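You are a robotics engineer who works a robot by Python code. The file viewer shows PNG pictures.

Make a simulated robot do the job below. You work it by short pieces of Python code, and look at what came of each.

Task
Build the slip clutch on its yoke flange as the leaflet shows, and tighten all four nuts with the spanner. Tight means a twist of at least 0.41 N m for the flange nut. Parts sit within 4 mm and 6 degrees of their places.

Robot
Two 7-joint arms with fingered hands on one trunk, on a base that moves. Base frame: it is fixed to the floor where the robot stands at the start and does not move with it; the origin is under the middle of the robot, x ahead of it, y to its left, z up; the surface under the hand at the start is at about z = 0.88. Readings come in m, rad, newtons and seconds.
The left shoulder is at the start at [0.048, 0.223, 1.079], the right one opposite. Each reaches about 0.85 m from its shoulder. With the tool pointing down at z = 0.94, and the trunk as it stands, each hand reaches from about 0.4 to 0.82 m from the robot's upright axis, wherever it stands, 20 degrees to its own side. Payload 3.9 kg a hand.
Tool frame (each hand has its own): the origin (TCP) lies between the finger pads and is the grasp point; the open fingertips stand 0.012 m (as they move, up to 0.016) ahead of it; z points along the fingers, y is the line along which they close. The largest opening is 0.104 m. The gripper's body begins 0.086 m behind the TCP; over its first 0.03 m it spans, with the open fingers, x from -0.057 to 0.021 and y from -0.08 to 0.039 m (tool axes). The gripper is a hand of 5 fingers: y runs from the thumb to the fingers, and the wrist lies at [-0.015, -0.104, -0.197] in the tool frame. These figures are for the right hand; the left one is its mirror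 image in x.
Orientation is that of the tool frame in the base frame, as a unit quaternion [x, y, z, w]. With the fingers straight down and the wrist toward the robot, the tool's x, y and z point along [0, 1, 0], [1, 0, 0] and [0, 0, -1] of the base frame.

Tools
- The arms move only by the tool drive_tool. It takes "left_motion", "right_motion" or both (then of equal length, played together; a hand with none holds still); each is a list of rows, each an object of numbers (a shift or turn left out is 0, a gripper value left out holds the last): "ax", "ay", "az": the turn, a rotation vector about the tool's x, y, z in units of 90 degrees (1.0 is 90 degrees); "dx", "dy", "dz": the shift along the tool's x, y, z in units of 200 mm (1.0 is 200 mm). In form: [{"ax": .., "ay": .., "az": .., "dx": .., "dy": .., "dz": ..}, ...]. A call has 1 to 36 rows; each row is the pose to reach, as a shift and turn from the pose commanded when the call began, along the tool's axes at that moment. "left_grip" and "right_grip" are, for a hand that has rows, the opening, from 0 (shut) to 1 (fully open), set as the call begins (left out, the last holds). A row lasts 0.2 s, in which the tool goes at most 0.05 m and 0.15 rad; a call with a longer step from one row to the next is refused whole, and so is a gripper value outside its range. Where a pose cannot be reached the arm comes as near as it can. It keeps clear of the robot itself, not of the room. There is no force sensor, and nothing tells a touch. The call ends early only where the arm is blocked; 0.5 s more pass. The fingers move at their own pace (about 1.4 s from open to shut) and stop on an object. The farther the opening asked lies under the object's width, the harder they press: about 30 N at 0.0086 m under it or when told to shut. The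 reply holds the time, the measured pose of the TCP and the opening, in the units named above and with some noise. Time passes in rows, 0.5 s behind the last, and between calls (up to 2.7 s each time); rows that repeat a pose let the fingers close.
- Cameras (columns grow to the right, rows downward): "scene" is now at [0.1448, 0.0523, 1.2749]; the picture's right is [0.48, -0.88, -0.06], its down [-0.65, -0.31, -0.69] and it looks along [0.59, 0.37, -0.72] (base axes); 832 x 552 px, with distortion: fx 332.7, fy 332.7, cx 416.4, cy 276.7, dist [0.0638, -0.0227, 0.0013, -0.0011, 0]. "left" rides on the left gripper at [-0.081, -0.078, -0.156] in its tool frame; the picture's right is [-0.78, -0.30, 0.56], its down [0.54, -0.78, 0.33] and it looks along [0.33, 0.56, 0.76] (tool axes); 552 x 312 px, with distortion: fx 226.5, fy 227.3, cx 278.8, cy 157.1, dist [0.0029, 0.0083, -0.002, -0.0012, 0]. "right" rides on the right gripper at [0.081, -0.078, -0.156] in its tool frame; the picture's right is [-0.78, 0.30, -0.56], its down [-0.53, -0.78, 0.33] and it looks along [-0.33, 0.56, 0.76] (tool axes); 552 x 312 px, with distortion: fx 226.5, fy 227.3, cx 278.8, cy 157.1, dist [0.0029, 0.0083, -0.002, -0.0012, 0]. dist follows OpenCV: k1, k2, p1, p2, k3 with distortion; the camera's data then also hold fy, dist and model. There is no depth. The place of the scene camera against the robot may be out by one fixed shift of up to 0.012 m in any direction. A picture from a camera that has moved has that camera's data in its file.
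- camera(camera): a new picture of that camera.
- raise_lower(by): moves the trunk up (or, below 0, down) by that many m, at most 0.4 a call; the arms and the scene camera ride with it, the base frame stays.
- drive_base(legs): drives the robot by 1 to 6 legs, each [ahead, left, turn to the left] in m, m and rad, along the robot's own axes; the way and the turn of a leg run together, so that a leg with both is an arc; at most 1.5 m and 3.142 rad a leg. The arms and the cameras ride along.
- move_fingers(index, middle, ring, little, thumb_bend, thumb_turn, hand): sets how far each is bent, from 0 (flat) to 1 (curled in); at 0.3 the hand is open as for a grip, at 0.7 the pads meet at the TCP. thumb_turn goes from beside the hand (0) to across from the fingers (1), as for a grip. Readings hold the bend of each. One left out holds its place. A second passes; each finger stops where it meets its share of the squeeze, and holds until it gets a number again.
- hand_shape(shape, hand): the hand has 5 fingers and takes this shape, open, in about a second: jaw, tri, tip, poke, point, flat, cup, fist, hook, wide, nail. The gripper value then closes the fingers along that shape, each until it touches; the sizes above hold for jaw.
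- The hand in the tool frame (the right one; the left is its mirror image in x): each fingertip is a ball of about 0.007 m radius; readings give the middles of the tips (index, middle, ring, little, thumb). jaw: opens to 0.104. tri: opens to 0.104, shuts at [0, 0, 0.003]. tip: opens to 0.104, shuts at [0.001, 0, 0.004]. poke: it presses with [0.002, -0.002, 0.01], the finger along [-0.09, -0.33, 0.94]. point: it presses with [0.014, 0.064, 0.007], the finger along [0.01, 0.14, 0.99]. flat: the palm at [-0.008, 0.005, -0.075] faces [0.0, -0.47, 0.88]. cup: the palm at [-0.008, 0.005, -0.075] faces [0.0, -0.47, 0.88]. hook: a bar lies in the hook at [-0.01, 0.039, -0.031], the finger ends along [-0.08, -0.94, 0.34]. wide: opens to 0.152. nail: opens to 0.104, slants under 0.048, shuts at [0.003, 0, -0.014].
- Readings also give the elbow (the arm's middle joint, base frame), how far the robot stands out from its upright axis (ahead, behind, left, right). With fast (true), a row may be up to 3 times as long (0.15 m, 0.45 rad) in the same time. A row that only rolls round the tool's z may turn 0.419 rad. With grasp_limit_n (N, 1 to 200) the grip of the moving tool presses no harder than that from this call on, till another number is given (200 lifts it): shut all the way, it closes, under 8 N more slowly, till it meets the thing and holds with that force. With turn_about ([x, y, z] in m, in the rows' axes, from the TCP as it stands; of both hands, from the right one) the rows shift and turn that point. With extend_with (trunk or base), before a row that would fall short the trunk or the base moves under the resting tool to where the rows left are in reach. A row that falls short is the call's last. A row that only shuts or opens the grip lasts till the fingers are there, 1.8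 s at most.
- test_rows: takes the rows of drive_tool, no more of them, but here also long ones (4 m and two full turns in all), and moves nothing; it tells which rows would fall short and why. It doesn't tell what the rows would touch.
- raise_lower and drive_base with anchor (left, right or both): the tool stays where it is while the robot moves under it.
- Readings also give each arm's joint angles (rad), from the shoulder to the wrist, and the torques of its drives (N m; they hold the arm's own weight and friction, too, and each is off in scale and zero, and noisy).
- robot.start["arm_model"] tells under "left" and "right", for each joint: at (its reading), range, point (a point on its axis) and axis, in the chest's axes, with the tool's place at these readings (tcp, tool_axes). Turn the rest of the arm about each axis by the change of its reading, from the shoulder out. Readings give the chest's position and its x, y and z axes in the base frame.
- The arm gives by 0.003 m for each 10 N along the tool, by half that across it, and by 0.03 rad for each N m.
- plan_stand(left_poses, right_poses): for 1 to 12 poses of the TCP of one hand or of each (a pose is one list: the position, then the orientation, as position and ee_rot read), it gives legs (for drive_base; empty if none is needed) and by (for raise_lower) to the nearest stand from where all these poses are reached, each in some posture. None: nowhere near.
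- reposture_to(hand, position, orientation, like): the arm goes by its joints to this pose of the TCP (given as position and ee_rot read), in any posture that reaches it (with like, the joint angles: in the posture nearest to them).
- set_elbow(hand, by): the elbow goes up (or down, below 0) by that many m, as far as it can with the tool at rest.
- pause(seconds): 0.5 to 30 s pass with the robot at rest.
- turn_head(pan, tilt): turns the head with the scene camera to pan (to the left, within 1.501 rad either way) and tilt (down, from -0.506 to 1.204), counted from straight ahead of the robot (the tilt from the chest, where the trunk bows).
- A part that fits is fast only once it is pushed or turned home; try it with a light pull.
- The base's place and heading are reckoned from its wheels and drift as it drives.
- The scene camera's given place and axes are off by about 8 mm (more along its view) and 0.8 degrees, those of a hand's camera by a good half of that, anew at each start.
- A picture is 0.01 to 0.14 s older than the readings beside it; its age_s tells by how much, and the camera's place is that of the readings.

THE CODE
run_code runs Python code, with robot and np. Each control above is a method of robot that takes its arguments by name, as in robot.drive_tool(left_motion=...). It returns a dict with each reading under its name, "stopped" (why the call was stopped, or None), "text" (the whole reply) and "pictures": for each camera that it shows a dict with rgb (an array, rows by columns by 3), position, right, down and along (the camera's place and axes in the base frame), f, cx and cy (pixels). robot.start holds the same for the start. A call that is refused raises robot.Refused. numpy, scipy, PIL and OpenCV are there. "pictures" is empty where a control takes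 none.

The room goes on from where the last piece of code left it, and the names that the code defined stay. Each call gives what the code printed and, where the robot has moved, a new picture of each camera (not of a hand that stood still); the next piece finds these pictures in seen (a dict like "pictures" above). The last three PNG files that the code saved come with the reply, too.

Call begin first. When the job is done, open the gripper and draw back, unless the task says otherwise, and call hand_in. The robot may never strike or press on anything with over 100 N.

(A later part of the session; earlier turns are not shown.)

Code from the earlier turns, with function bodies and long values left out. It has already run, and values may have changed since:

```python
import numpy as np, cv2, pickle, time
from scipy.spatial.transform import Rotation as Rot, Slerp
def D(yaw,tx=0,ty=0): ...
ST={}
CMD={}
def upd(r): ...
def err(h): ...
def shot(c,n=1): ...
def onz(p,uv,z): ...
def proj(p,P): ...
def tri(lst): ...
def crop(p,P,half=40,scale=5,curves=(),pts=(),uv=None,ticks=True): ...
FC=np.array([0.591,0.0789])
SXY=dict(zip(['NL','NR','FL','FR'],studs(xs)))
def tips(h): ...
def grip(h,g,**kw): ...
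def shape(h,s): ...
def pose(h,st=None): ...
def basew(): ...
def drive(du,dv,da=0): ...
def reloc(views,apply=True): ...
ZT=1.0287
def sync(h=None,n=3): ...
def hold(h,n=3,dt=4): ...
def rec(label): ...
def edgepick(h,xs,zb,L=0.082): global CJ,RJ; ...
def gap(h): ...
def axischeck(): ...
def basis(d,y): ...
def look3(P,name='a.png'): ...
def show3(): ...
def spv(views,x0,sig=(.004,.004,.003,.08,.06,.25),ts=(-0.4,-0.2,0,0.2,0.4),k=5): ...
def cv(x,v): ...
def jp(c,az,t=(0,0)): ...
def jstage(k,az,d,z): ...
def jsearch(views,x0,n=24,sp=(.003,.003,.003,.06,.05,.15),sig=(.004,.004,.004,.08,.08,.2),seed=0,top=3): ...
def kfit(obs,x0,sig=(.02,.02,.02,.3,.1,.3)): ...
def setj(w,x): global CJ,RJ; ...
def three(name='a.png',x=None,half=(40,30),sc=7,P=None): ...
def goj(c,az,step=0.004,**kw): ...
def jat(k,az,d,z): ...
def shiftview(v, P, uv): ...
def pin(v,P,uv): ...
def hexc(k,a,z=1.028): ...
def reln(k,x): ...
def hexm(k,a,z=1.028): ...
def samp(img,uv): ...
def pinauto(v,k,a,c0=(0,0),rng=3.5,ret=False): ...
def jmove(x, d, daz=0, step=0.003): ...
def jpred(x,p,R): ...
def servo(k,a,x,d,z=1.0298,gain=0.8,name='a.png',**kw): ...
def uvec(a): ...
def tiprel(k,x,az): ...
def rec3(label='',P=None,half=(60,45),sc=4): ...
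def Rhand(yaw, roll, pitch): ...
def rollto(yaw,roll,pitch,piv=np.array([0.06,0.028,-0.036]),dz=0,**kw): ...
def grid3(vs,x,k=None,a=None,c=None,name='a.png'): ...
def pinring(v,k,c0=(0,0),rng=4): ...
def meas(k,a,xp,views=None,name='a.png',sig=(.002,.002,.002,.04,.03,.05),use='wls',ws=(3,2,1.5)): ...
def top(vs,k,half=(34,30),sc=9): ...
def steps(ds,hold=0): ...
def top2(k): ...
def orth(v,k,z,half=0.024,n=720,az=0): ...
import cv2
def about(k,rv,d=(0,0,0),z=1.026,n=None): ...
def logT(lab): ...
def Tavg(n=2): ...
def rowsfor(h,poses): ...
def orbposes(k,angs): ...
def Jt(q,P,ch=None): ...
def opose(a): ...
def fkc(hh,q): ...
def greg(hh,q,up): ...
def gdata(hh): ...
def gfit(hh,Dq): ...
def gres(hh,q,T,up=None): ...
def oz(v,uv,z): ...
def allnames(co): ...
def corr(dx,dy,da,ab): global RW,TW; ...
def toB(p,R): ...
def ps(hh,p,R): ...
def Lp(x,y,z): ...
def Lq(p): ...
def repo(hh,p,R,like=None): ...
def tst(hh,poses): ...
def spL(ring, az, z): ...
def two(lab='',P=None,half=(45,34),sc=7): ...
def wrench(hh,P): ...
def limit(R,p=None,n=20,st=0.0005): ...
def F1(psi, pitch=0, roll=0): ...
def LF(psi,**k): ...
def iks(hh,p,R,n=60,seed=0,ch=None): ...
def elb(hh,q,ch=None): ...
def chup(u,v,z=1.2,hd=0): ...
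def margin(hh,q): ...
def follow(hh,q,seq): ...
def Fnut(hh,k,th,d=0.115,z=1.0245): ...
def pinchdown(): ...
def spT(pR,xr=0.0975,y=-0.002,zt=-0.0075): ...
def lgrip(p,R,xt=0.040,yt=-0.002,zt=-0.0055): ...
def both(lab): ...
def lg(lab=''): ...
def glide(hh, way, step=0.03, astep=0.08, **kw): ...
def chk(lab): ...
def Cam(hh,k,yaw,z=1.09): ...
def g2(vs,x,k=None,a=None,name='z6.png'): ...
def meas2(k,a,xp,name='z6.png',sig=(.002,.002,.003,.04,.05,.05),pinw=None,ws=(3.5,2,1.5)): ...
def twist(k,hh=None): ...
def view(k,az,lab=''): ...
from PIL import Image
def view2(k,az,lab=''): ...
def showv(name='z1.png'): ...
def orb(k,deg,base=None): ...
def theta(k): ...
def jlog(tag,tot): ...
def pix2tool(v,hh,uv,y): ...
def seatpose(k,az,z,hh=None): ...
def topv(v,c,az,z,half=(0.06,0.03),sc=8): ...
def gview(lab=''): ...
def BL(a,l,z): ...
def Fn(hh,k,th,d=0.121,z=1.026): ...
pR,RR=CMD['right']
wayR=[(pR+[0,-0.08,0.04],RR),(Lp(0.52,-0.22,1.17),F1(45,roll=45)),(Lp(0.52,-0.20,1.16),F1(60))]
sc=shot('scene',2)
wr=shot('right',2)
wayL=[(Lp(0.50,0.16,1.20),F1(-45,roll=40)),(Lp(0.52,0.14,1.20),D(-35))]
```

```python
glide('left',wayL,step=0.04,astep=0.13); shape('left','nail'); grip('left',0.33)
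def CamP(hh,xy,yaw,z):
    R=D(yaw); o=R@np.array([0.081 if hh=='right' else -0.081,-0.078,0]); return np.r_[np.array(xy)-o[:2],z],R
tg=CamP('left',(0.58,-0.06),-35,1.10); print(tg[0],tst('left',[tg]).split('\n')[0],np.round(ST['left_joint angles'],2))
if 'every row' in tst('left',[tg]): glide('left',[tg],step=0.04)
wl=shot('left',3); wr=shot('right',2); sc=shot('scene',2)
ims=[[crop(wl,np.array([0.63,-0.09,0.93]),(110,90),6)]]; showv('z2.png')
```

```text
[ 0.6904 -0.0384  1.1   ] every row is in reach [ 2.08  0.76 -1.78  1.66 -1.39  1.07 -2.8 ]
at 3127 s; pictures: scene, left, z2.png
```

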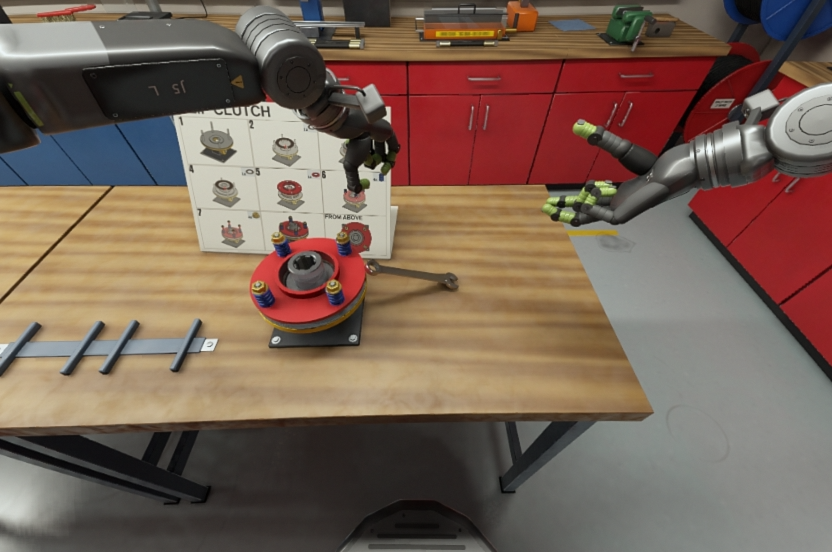

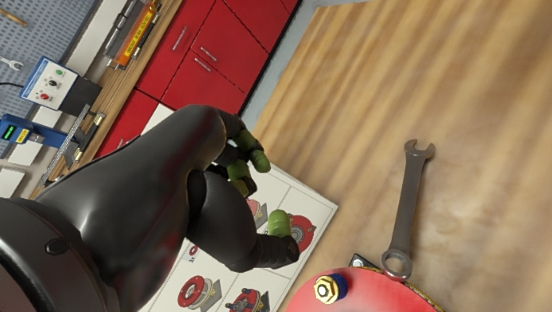

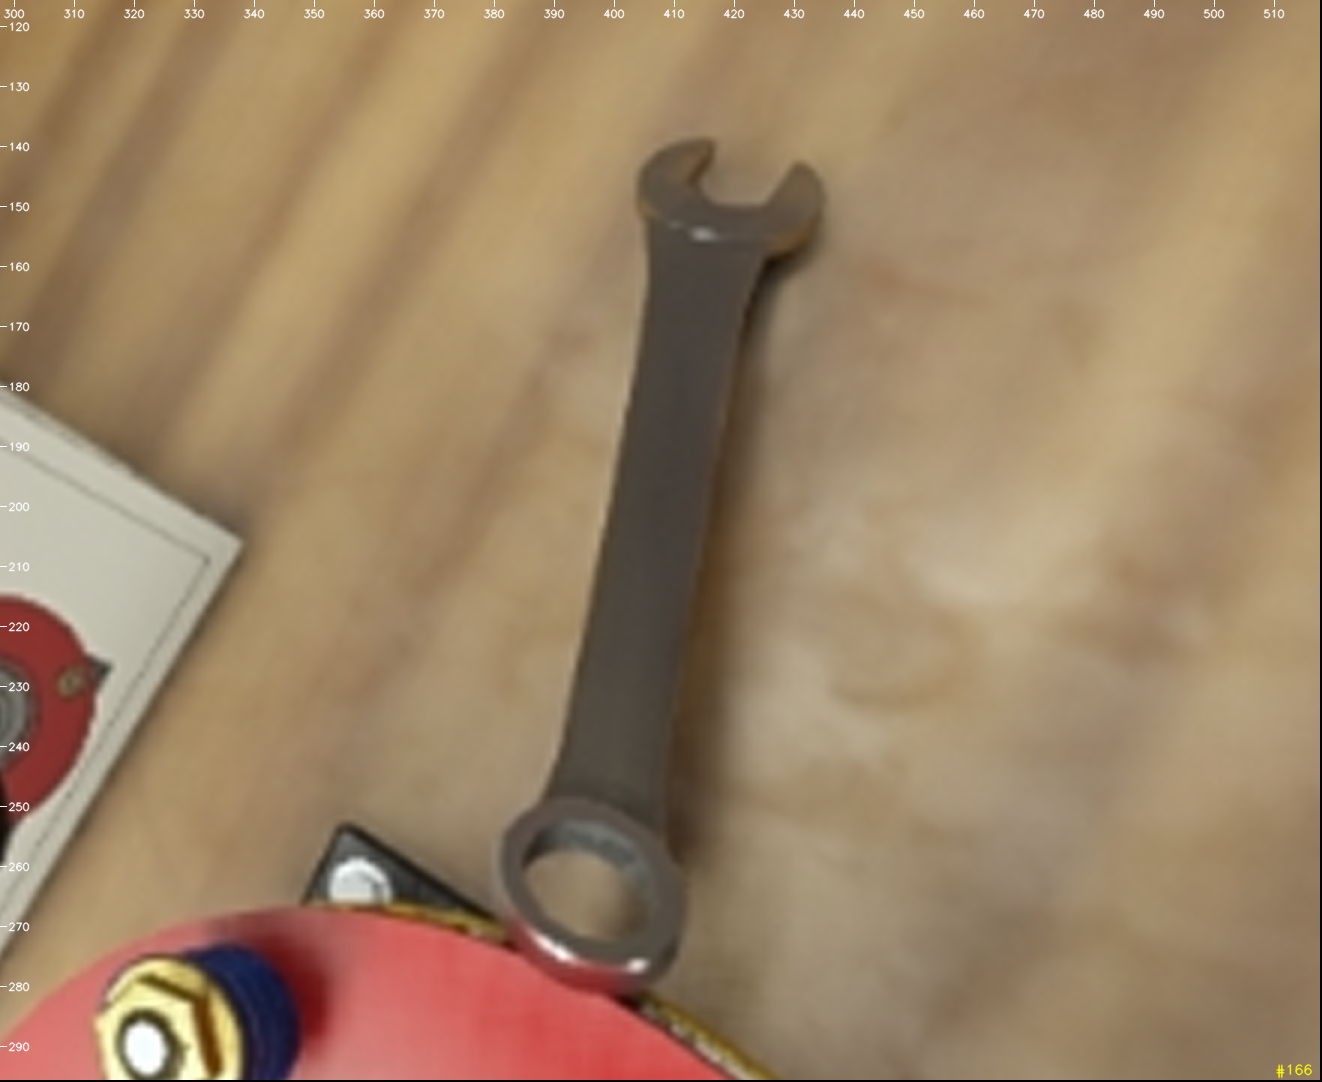

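```python
wl2=pin(wl,np.r_[SXY['FR'],ZT],(322.3,290.3)); print('pin left',wl2['cx']-wl['cx'],wl2['cy']-wl['cy'])
print('scene studs',proj(sc,np.array([np.r_[SXY[k_],ZT] for k_ in('NR','FR','FL','NL')])).round(1))
print('ring',tri([(wl2,(396.3,263.5)),(sc,(372.5,264.5))]))
print('head',tri([(wl2,(419.5,147.5)),(sc,(451,279))]))
grip('right',0.22)
wr=shot('right',2); sc=shot('scene',2)
ims=[[crop(wr,pose('right')[0]+pose('right')[1]@[0,0.01,-0.04],(90,70),6)],[crop(sc,pose('right')[0]+pose('right')[1]@[0,0,-0.05],(90,70),6)]]; showv('z2.png')
print((tips('right')*1e3).round(0))
```

```text
pin left -0.7141247127870542 1.904261091436581
scene studs [[332.2 283.5]
 [341.5 234.5]
 [276.4 234.9]
 [257.4 284.5]]
ring (array([ 0.6081, -0.03  ,  0.9936]), [array([-0.1,  0.2]), array([ 0.5, -0. ])])
head (array([ 0.6546, -0.1788,  0.8996]), [array([-0. ,  0.3]), array([ 0.4, -0.2])])
[[  8.  18.   4.]
 [ -9.  19.   5.]
 [-25.  -7. -55.]
 [-36.  -8. -62.]
 [ -0. -16.   2.]]
at 3129 s; pictures: scene, right
```

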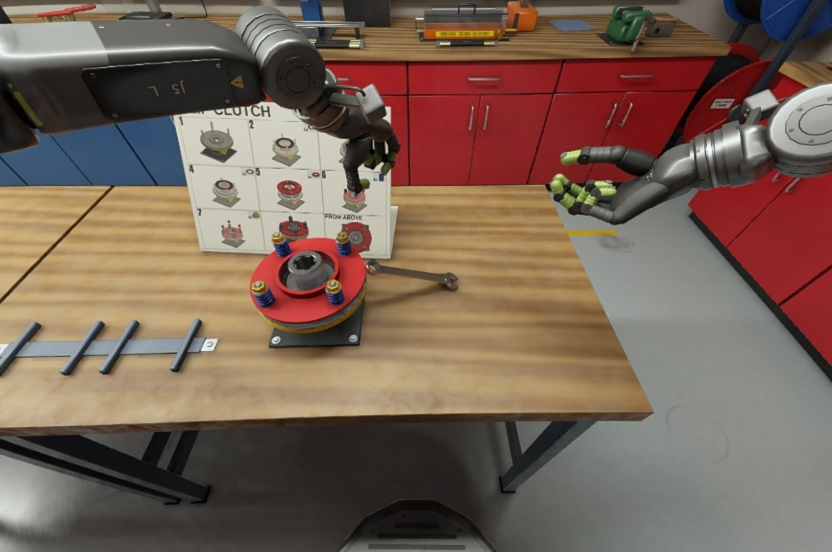

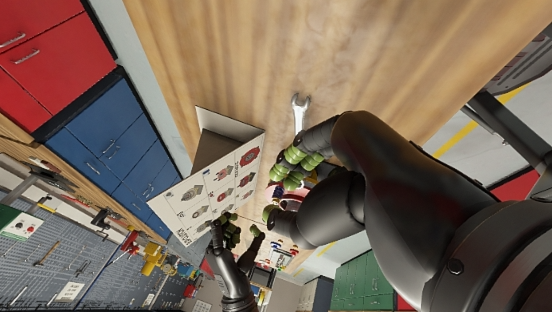

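View /workdir/runs/start0/z2.png

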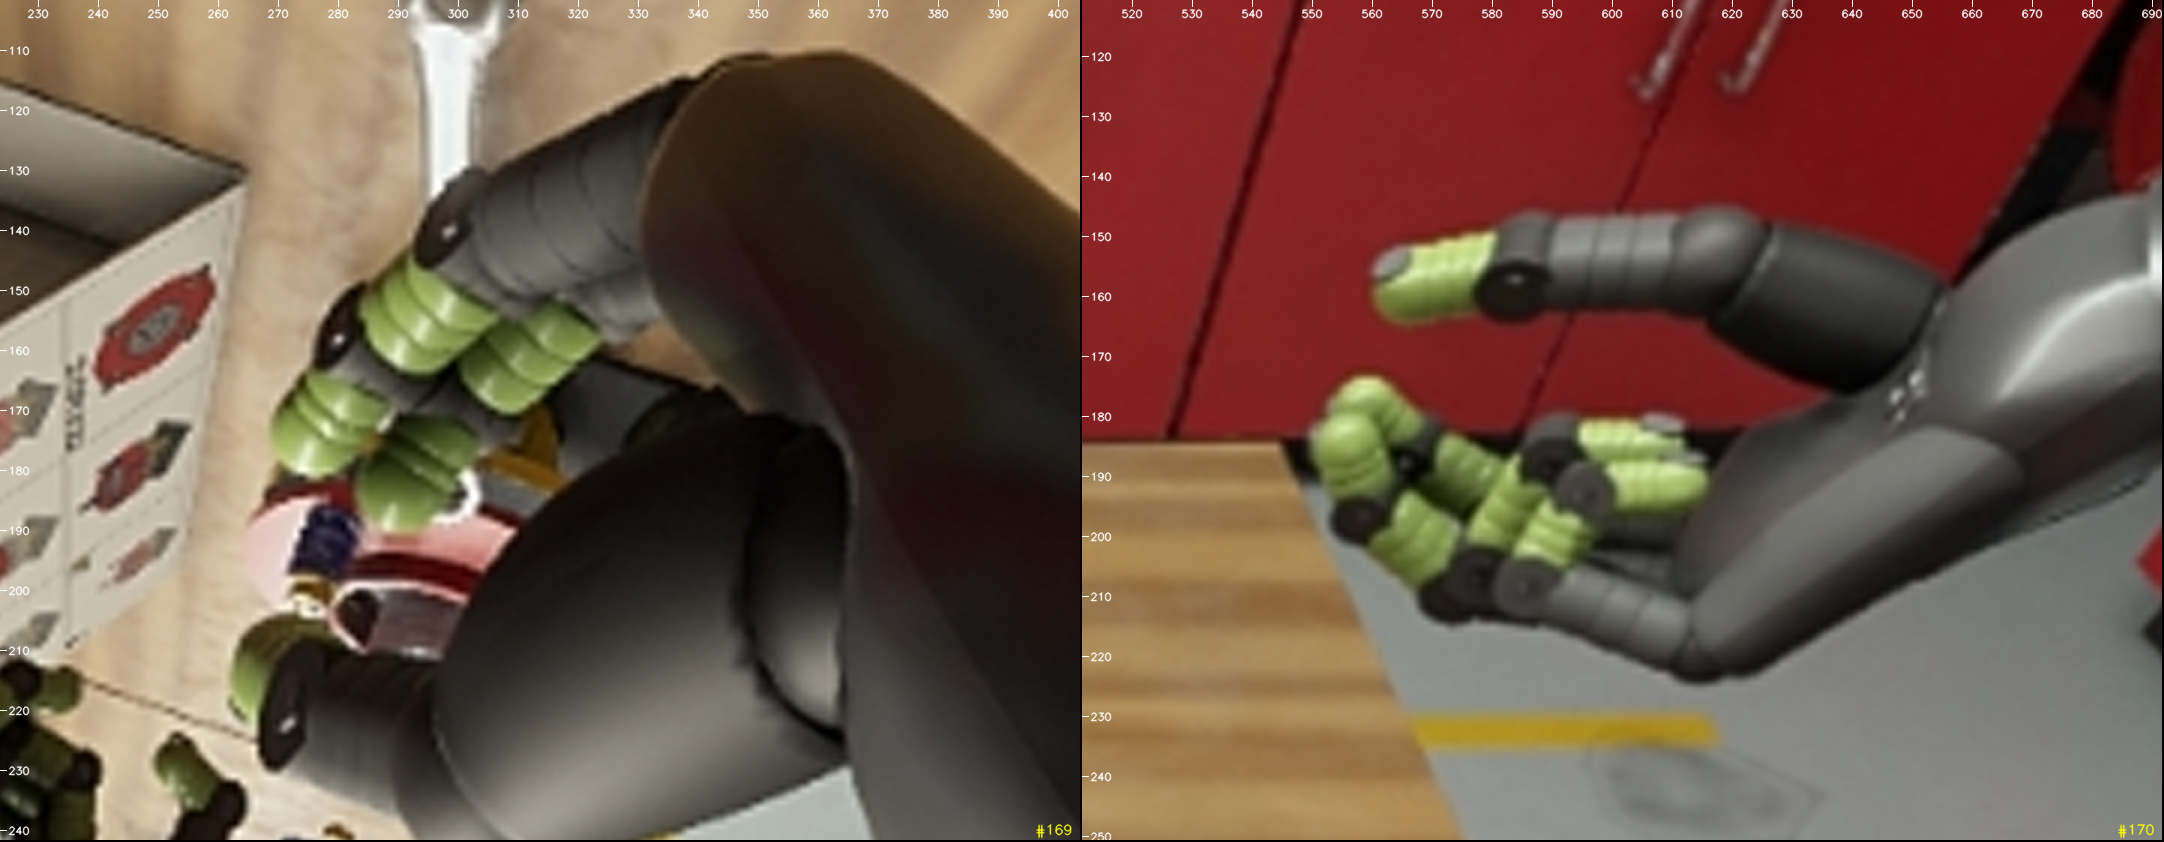

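```python
def pixplane(v,hh,uv,ax,val):
    p,R=pose(hh); c=v['position']; xy=cv2.undistortPoints(np.array([[uv]],float),np.array([[v['f'],0,v['cx']],[0,v.get('fy',v['f']),v['cy']],[0,0,1]]),np.array(v['dist'],float))[0,0]
    d=R.T@(xy[0]*np.array(v['right'])+xy[1]*np.array(v['down'])+np.array(v['along'])); o=R.T@(c-p); return o+(val-o[ax])/d[ax]*d
for nm,v,uv,xv in[('PIP idx',wr,(299,140),0.02),('DIP idx',wr,(280,158),0.017),('MCP sil',wr,(350,111),0.015),('lit MCP',sc,(615,224),-0.045),('mid PIP',sc,(573,214),-0.012),('lit PIP',sc,(586,212),-0.045),('idx tip',sc,(558,180),0.008),('thumb tip',sc,(566,158),0.0)]:
    print(nm,(pixplane(v,'right',uv,0,xv)*1e3).round(0))
RING=np.array([0.6081,-0.030,0.9936]); HEAD=np.array([0.6546,-0.1788,0.8996]); e=(RING-HEAD); L=np.linalg.norm(e); e/=L
print(L,e,np.degrees(np.arcsin(e[2])),np.degrees(np.arctan2(e[1],e[0])))
```

```text
PIP idx [ 20.  29. -38.]
DIP idx [17. 25. -9.]
MCP sil [ 15.  35. -82.]
lit MCP [-45.  28. -88.]
mid PIP [-12.  53. -37.]
lit PIP [-45.  22. -50.]
idx tip [ 8. 19. -0.]
thumb tip [  0. -19.  -1.]
0.1820430992924478 [-0.2554  0.8174  0.5164] 31.08848546122314 107.35402463626133
at 3129 s; pictures: none, as the robot has not moved
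```

```python
n_=np.array([-e[2]*e[0]/np.hypot(e[0],e[1]),-e[2]*e[1]/np.hypot(e[0],e[1]),np.hypot(e[0],e[1])])
HC=HEAD-0.0035*n_; RC_=RING-0.0045*n_; e=(RC_-HC)/np.linalg.norm(RC_-HC)
G=HC+0.118*e; RG=np.c_[-e,-n_,np.cross(e,n_)]; u_,s_,vt=np.linalg.svd(RG); RG=u_@vt
gp=G-RG@np.array([0,-0.001,0.002]); print(gp,RG.round(3),np.linalg.det(RG))
print(np.round(ST['right_joint angles'],2))
for bu,bv in((0.112,-0.102),(0.02,-0.10),(0.02,0.05),(0.08,0.10)):
    ch=chup(bu,bv,1.2)
    s1=iks('right',gp,RG,n=50,ch=ch); s2=iks('right',gp-0.07*RG[:,2],RG,n=30,ch=ch)
    print(bu,bv,[(round(a,2),b.round(2).tolist()) for a,b in s1[:1]],[(round(a,2),b.round(2).tolist()) for a,b in s1 if b[4]>0 and b[5]<0][:1],'pre',[round(a,2) for a,b in s2[:1]])
```

```text
[ 0.6218 -0.0804  0.9561] [[ 0.256 -0.153  0.954]
 [-0.819  0.491  0.298]
 [-0.514 -0.858 -0.   ]] 0.9999999999999999
[ 1.98  1.17 -1.99  1.81  2.28 -0.71  2.39]
0.112 -0.102 [(0.53, [1.12, 0.53, -1.52, 1.99, 0.25, -0.91, -1.41])] [(0.53, [1.12, 0.53, -1.52, 1.99, 0.25, -0.91, -1.41])] pre [0.29]
0.02 -0.1 [(0.6, [0.66, 0.2, -0.73, 1.65, 0.45, -0.96, -2.34])] [(0.6, [0.66, 0.2, -0.73, 1.65, 0.45, -0.96, -2.34])] pre [0.58]
0.02 0.05 [(0.57, [0.76, 0.71, -0.88, 1.76, -2.29, 0.71, 0.81])] [(0.45, [0.58, 0.55, -0.57, 1.76, 0.82, -0.89, -2.56])] pre [0.5]
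0.08 0.1 [(0.54, [0.76, 1.01, -1.02, 1.98, -2.31, 0.56, 0.98])] [(0.49, [0.41, 0.78, -0.5, 1.98, 0.9, -0.82, -2.51])] pre [0.32]
at 3129 s; pictures: none, as the robot has not moved
```

```python
repo('right',np.array([0.60,-0.32,1.18]),RG,like=[1.4,0.6,-1.6,1.8,0.3,-0.9,-1.3])
ch=chup(0.03,0.26,1.2)
print([(round(a,2),b.round(2).tolist()) for a,b in iks('right',gp,RG,n=50,ch=ch) if b[4]>0 and b[5]<0][:2])
pL,RL=CMD['left']; glide('left',[(pL+[0,0,0.05],RL)])
b0=basew(); r=drive(0.03-b0[0],0.26-b0[1]); sync(); print(basew())
upd(robot.turn_head(pan=-0.3,tilt=0.75)); 
sc=shot('scene',2)
```

```text
right [ 1.19  1.27 -0.99  2.22  1.33 -0.81 -2.18] [ 0.492 -0.209  1.18 ]
[(0.35, [1.44, 1.21, -1.83, 1.57, 2.51, -0.29, 2.65]), (0.14, [0.85, -0.18, 1.04, 1.57, 0.27, -1.86, 2.36])]
drive None [ 0.0289  0.2683 -0.0145]
[ 0.0289  0.2683 -0.0145]
at 3140 s; pictures: scene, right, left
```

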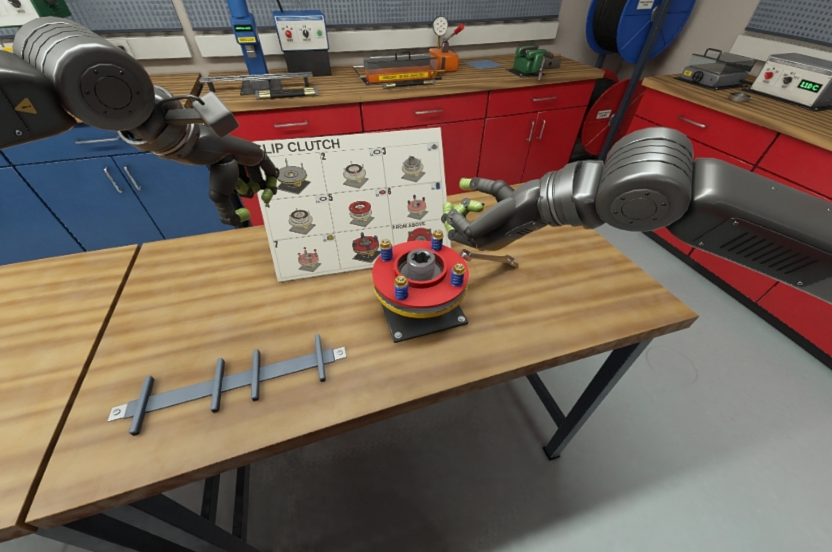

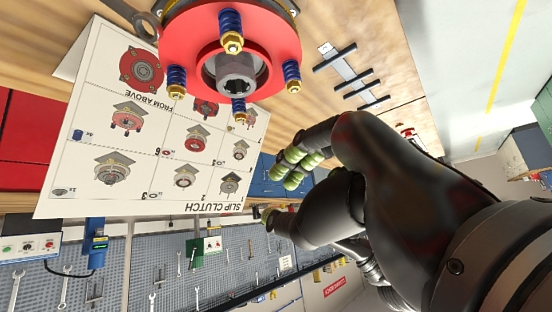

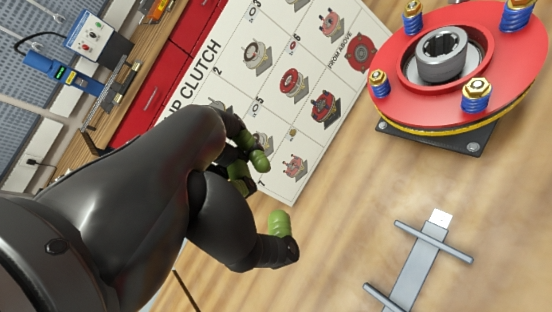

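```python
reloc([sc]); sync(); print(basew())
sc=shot('scene',2); wr=shot('right',2); wl=shot('left',2)
ST4=np.array([np.r_[SXY[k_],ZT] for k_ in('NR','FR','FL','NL')])
ims=[[crop(v,np.r_[FC[:2],1.0],(70,50),5,pts=list(ST4)+[RING,HEAD])] for v in (sc,wr,wl)]; showv('z2.png')
pre=gp-0.06*RG[:,2]
path=[(np.array([0.54,-0.10,1.14]),RG),(pre+[0,0,0.05],RG),(pre,RG),(gp,RG),(gp+[0,-0.01,0.04],RG),(np.array([0.60,-0.07,1.07]),F1(15)),(np.array([0.57,-0.02,1.12]),F1(15)),(np.array([0.55,0.15,1.12]),F1(10)),Fn('right','NL',90,z=1.06),Fn('right','NL',90),Fn('right','NL',60),Fn('right','NL',40)]
print(tst('right',path))
```

```text
reloc mm [-0.6142 -2.5103] deg 0.00979787656595536 [234] 0.1816292844091265
[ 0.0283  0.2657 -0.0144]
right hand would fall short: row 2, 3, 4, 5, 6 (row 2: joint 7 at its end (1 is at the shoulder); short by 0.07 m and 0.0 rad; another posture of the arm reaches the last pose; with extend_with the robot looks for a place from which the rows are in reach)
right fingertips at the last pose, as now bent (base frame): [[0.549, 0.366, 1.01], [0.559, 0.381, 1.009], [0.519, 0.427, 1.035], [0.52, 0.44, 1.036], [0.553, 0.374, 1.048]]
at 3140 s; pictures: scene
```

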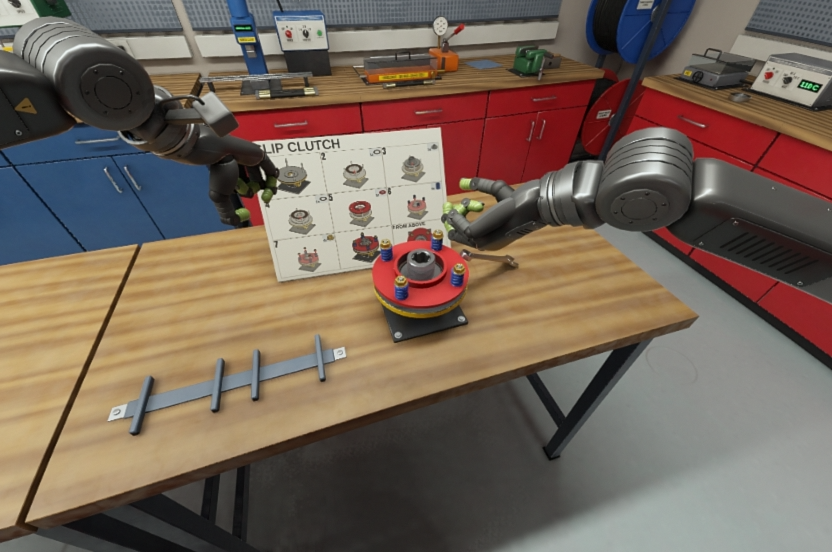

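```python
def dense(path,n=4):
    out=[path[0]]
    for a,b in zip(path[:-1],path[1:]):
        rv=Rot.from_matrix(a[1].T@b[1]).as_rotvec()
        for t in np.arange(1,n+1)/n: out.append((a[0]+(b[0]-a[0])*t,a[1]@Rot.from_rotvec(rv*t).as_matrix()))
    return out
for bu,bv in((0.03,0.266),(0.03,0.18),(0.03,0.1)):
    ch=chup(bu,bv,1.2); sols=iks('right',gp,RG,n=60,ch=ch); seenq=[]
    for a,q in sols:
        if any(np.abs(q-s).max()<0.5 for s in seenq): continue
        seenq.append(q)
        o1=follow('right',q,[(p,R,ch) for p,R in dense(path[3::-1])]); o2=follow('right',q,[(p,R,ch) for p,R in dense(path[3:])])
        if max(b for a_,b,c in o1+o2)<0.003:
            print(bv,q.round(2),'elb',np.round(elb('right',q,ch),2),'m back',min(a_ for a_,b,c in o1),'m fwd',min(a_ for a_,b,c in o2[:-4]),'min|q6|',round(min(abs(c[5]) for a_,b,c in o1+o2),2),'start',o1[-1][2].round(2))
```

```text
0.266 [ 1.25  1.22 -1.58  1.56 -0.82  0.35 -0.36] elb [ 0.17 -0.26  1.15] m back 0.61 m fwd 0.24 min|q6| 0.32 start [ 1.59  1.55 -1.44  1.91 -1.13  0.72  0.17]
0.266 [ 0.58  1.08 -0.63  1.56 -1.4   0.65 -0.06] elb [ 0.15 -0.24  1.07] m back 0.6 m fwd 0.03 min|q6| 0.52 start [ 0.59  1.51 -0.4   1.91 -1.19  0.77  0.2 ]
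0.266 [ 0.38  0.65  0.02  1.56 -1.84  1.12 -0.09] elb [ 0.16 -0.16  0.96] m back 0.6 m fwd 0.03 min|q6| 1.12 start [ 0.44  0.94  0.22  1.91 -1.64  1.38  0.31]
0.266 [ 0.57  0.1   0.61  1.56 -2.4   1.66 -0.42] elb [ 0.23 -0.    0.93] m back 0.03 m fwd 0.03 min|q6| 1.66 start [ 0.7   0.4   0.52  1.91 -2.07  1.98  0.14]
0.266 [ 1.74  1.15 -2.24  1.56 -0.02  0.26 -0.99] elb [ 0.2  -0.25  1.21] m back 0.03 m fwd 0.03 min|q6| 0.19 start [ 2.6   1.53 -2.48  1.91 -1.09  0.69  0.15]
at 3140 s; pictures: none, as the robot has not moved
```

```python
p1=np.array([0.50,-0.10,1.21]); print(tst('right',[(p1,RG)]).split('\n')[0])
glide('right',[(np.array([0.51,-0.03,1.21]),RG)],step=0.04)
repo('right',np.array([0.52,-0.12,1.20]),RG,like=[1.6,1.55,-1.44,1.91,-1.13,0.72,0.17])
print(tst('right',path))
```

```text
every row is in reach
right [ 1.28  1.58 -1.09  1.89 -1.06  0.8   0.13] [ 0.498 -0.38   1.2  ]
every row is in reach
right fingertips at the last pose, as now bent (base frame): [[0.55, 0.366, 1.006], [0.56, 0.381, 1.005], [0.52, 0.427, 1.03], [0.521, 0.44, 1.031], [0.554, 0.374, 1.044]]
at 3145 s; pictures: scene, right
```

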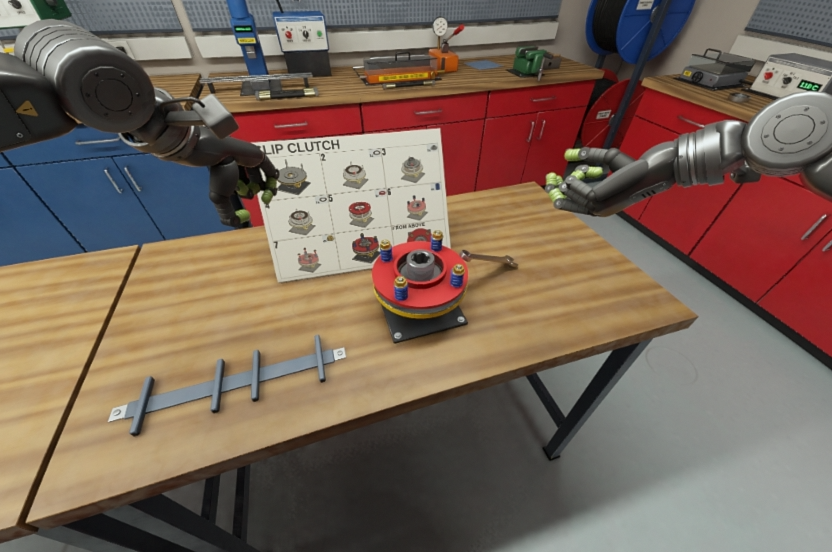

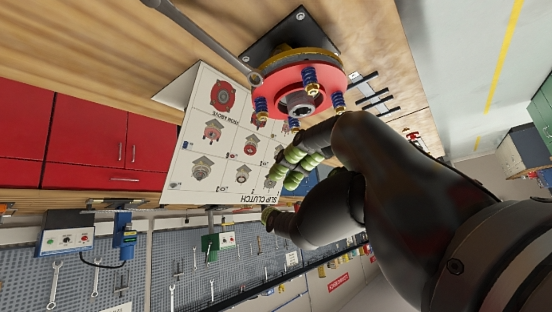

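```python
h='right'; oh='left'
grip('right',0.27)
glide('right',[(np.array([0.55,-0.11,1.12]),RG),(pre+[0,0,0.04],RG),(pre,RG)],step=0.03)
print(err('right'),np.round(ST['right_joint angles'],2))
tg=CamP('left',(0.53,0.11),-50,1.12); print(tg[0],tst('left',[tg]).split('\n')[0])
if 'every row' in tst('left',[tg]): glide('left',[tg],step=0.04)
def spl(HC,RC_,n=n_):
    e=(RC_-HC)/np.linalg.norm(RC_-HC); s=np.cross(e,n); t=np.linspace(0.03,0.165,28)[:,None]
    return [HC+t*e+s*a+n*0.0027 for a in(-0.0075,0.0075)]
wr=shot('right',3); wl=shot('left',3); sc=shot('scene',3)
ims=[[crop(v,G,hh,s_,curves=spl(HC,RC_),pts=[RING,HEAD]+list(ST4))] for v,hh,s_ in ((wr,(110,90),4),(wl,(60,60),6),(sc,(40,40),8))]; showv('z2.png')
```

```text
(array([-1.4719, -1.2658,  0.2805]), array([-0.0037,  0.1714,  0.0793])) [ 0.78  1.3  -1.19  1.65 -0.84  0.35 -0.47]
[0.6422 0.1023 1.12  ] left hand would fall short: row 1 (row 1: joint 7 at its end (1 is at the shoulder); short by 0.063 m and 0.07 rad; another posture of the arm reaches the last pose; with extend_with the robot looks for a place from which the rows are in reach)
at 3149 s; pictures: scene, right
```

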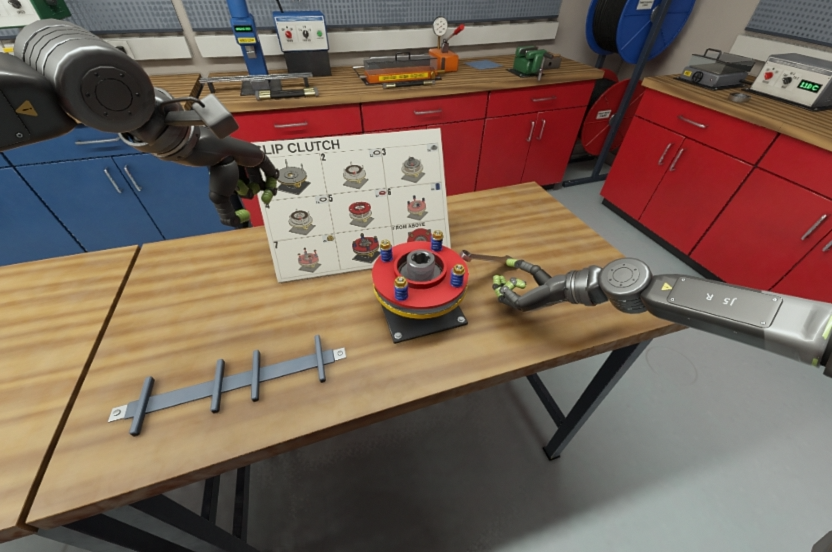

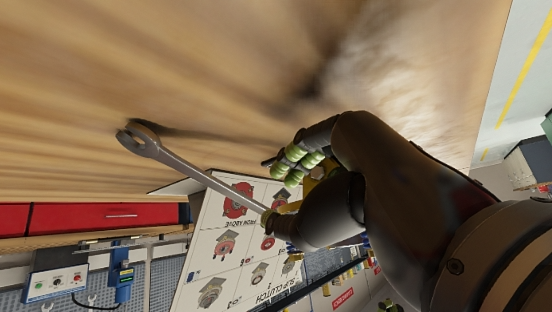

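```python
glide('left',[(np.array([0.54,0.38,1.22]),D(-35))],step=0.04)
repo('left',np.array([0.54,0.38,1.22]),D(-35),like=[1.7,0.5,-1.5,1.6,1.3,-1.2,0.5])
for t_ in (tg,Cam('left','NL',-35,1.10),Cam('left','NL',-20,1.10)): print(t_[0],tst('left',[t_]).split('\n')[0])
if 'every row' in tst('left',[tg]): glide('left',[tg],step=0.04)
wr=shot('right',3); wl=shot('left',3); sc=shot('scene',3)
ims=[[crop(v,G,hh,s_,curves=spl(HC,RC_),pts=[RING,HEAD]+list(ST4))] for v,hh,s_ in ((wr,(110,90),4),(wl,(60,60),6),(sc,(40,40),8))]; showv('z3.png')
```

```text
left [ 1.78  0.71 -1.29  1.67  1.52 -1.36  0.4 ] [0.51  0.121 1.22 ]
[0.6422 0.1023 1.12  ] every row is in reach
[0.6456 0.1552 1.1   ] every row is in reach
[0.6363 0.183  1.1   ] every row is in reach
at 3159 s; pictures: scene, left
```

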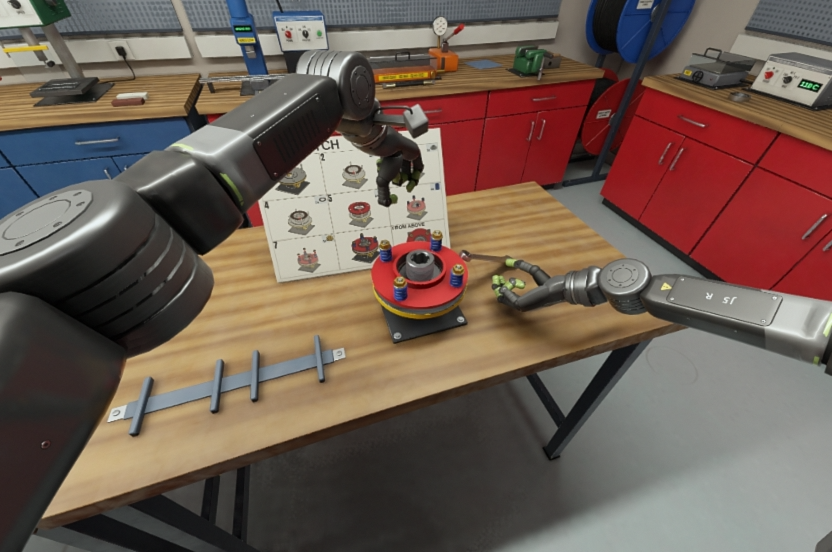

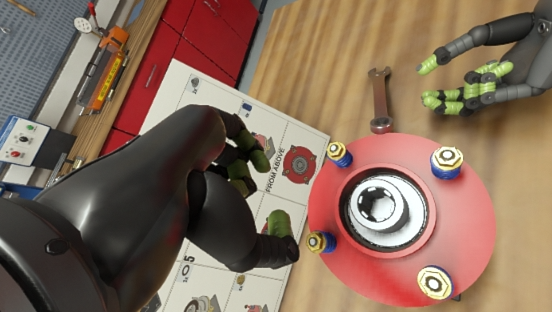

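View /workdir/runs/start0/z3.png

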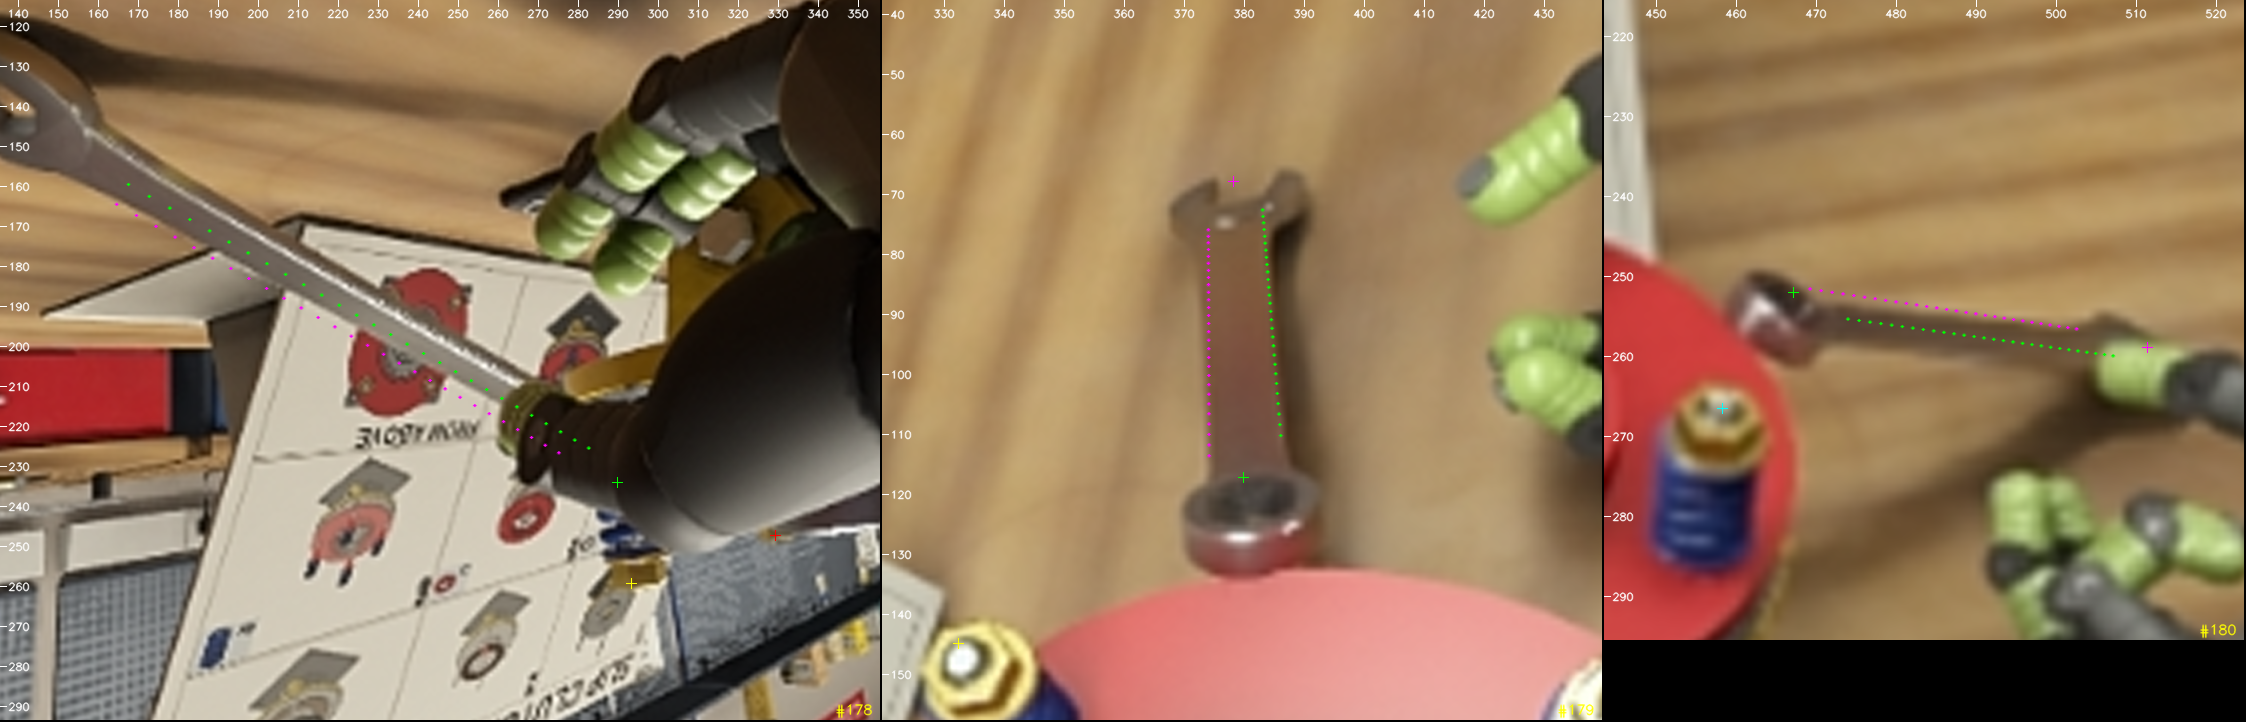

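```python
dy=0.004
glide('right',[(gp+RG@[0,dy,-0.025],RG)],step=0.012)
def chkR(name='z3.png',off=None):
    global wr,wl,sc
    wr=shot('right',3); wl=shot('left',3); sc=shot('scene',2); p,R=pose('right'); T=[p+R@t for t in tips('right')[[0,1,4]]]
    o=RG@np.array(off if off is not None else [0,dy,0])
    globals()['ims']=[[crop(v,G,hh,s_,curves=spl(HC+o,RC_+o),pts=T)] for v,hh,s_ in ((wr,(70,55),7),(wl,(40,40),9),(sc,(30,30),10))]; showv(name); print(err('right')[0].round(1),(tips('right')[[0,1,4]]*1e3).round(0).tolist())
chkR('z4.png')
```

```text
[-0.6 -1.  -1.4] [[9.0, 21.0, 4.0], [-9.0, 21.0, 4.0], [0.0, -22.0, 3.0]]
at 3160 s; pictures: scene, right
```

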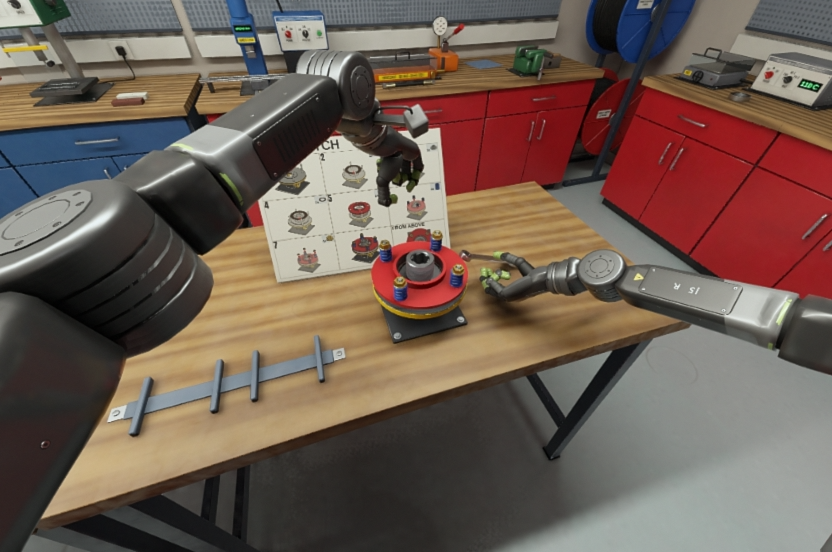

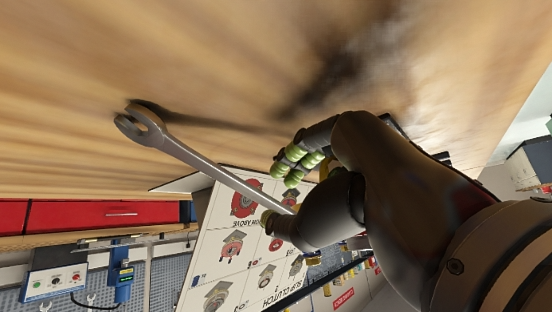

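View /workdir/runs/start0/z4.png

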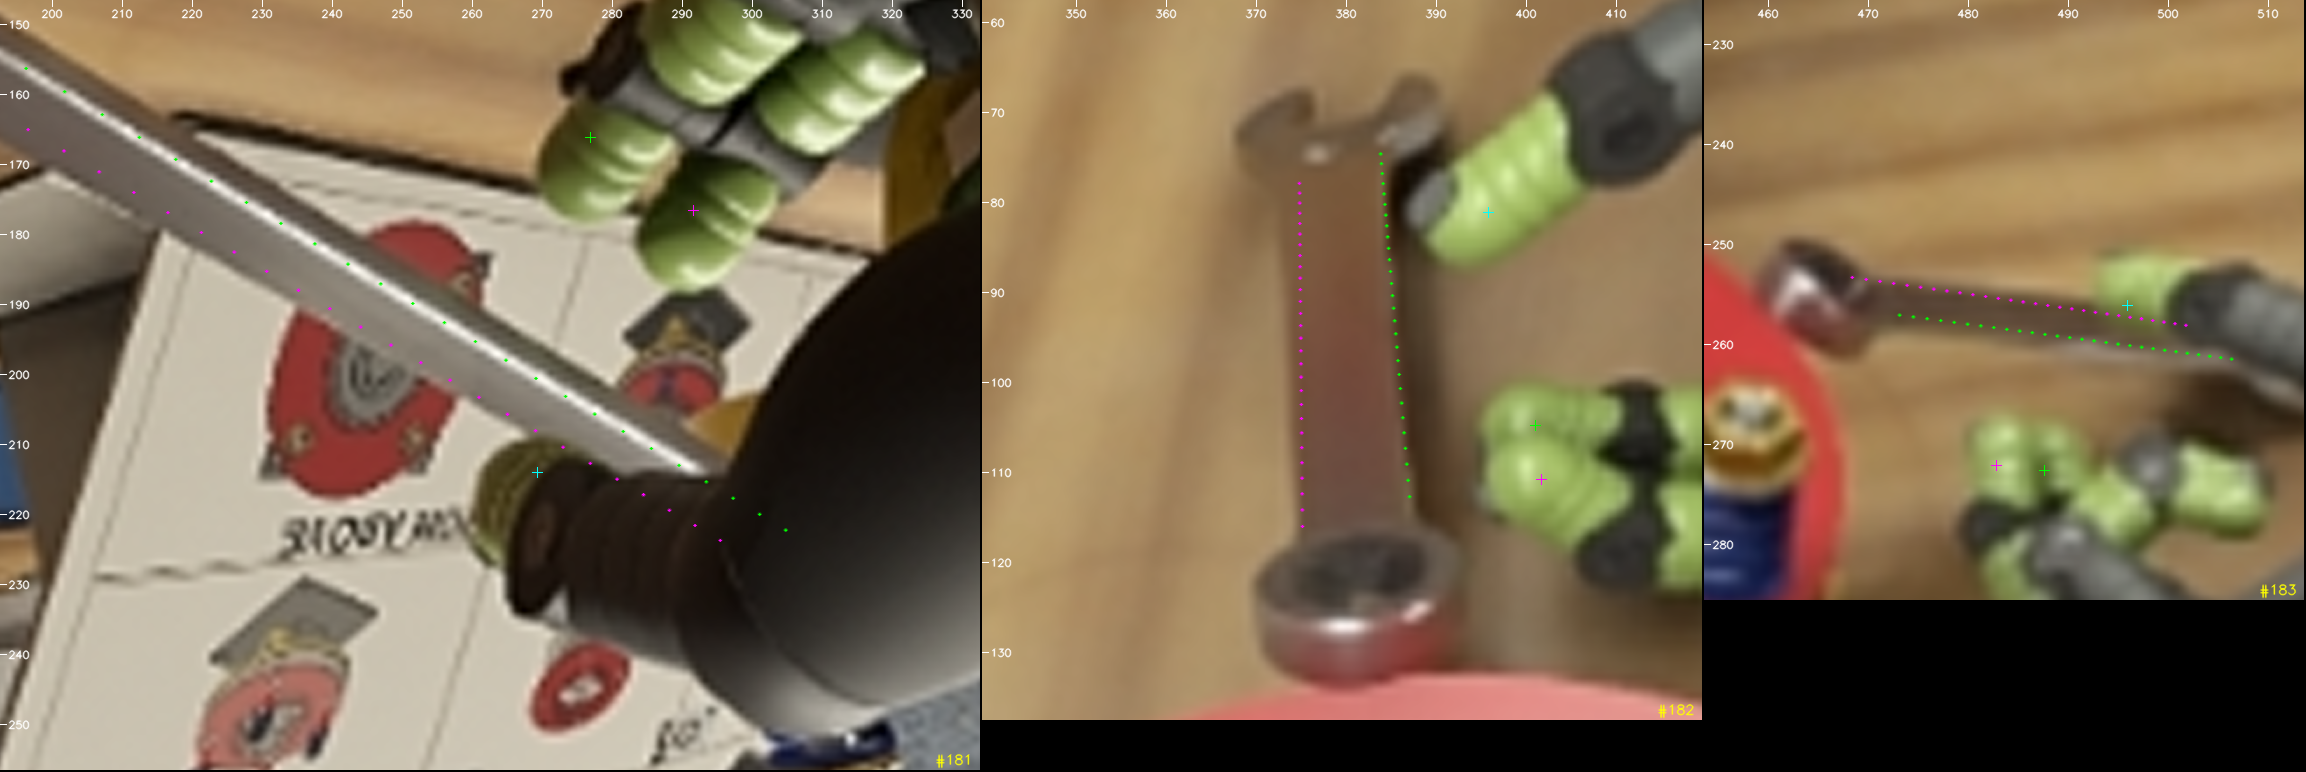

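```python
glide('right',[(gp+RG@[0,0.0075,-0.015],RG),(gp+RG@[0,0.0075,0.002],RG)],step=0.006)
grip('right',0.15)
chkR('z5.png'); Image.open('z5.png').save('z6.png')
```

```text
[ 1.7 -3.5 -2.6] [[8.0, 14.0, 4.0], [-10.0, 14.0, 4.0], [-0.0, -16.0, 3.0]]
at 3164 s; pictures: scene, right
```

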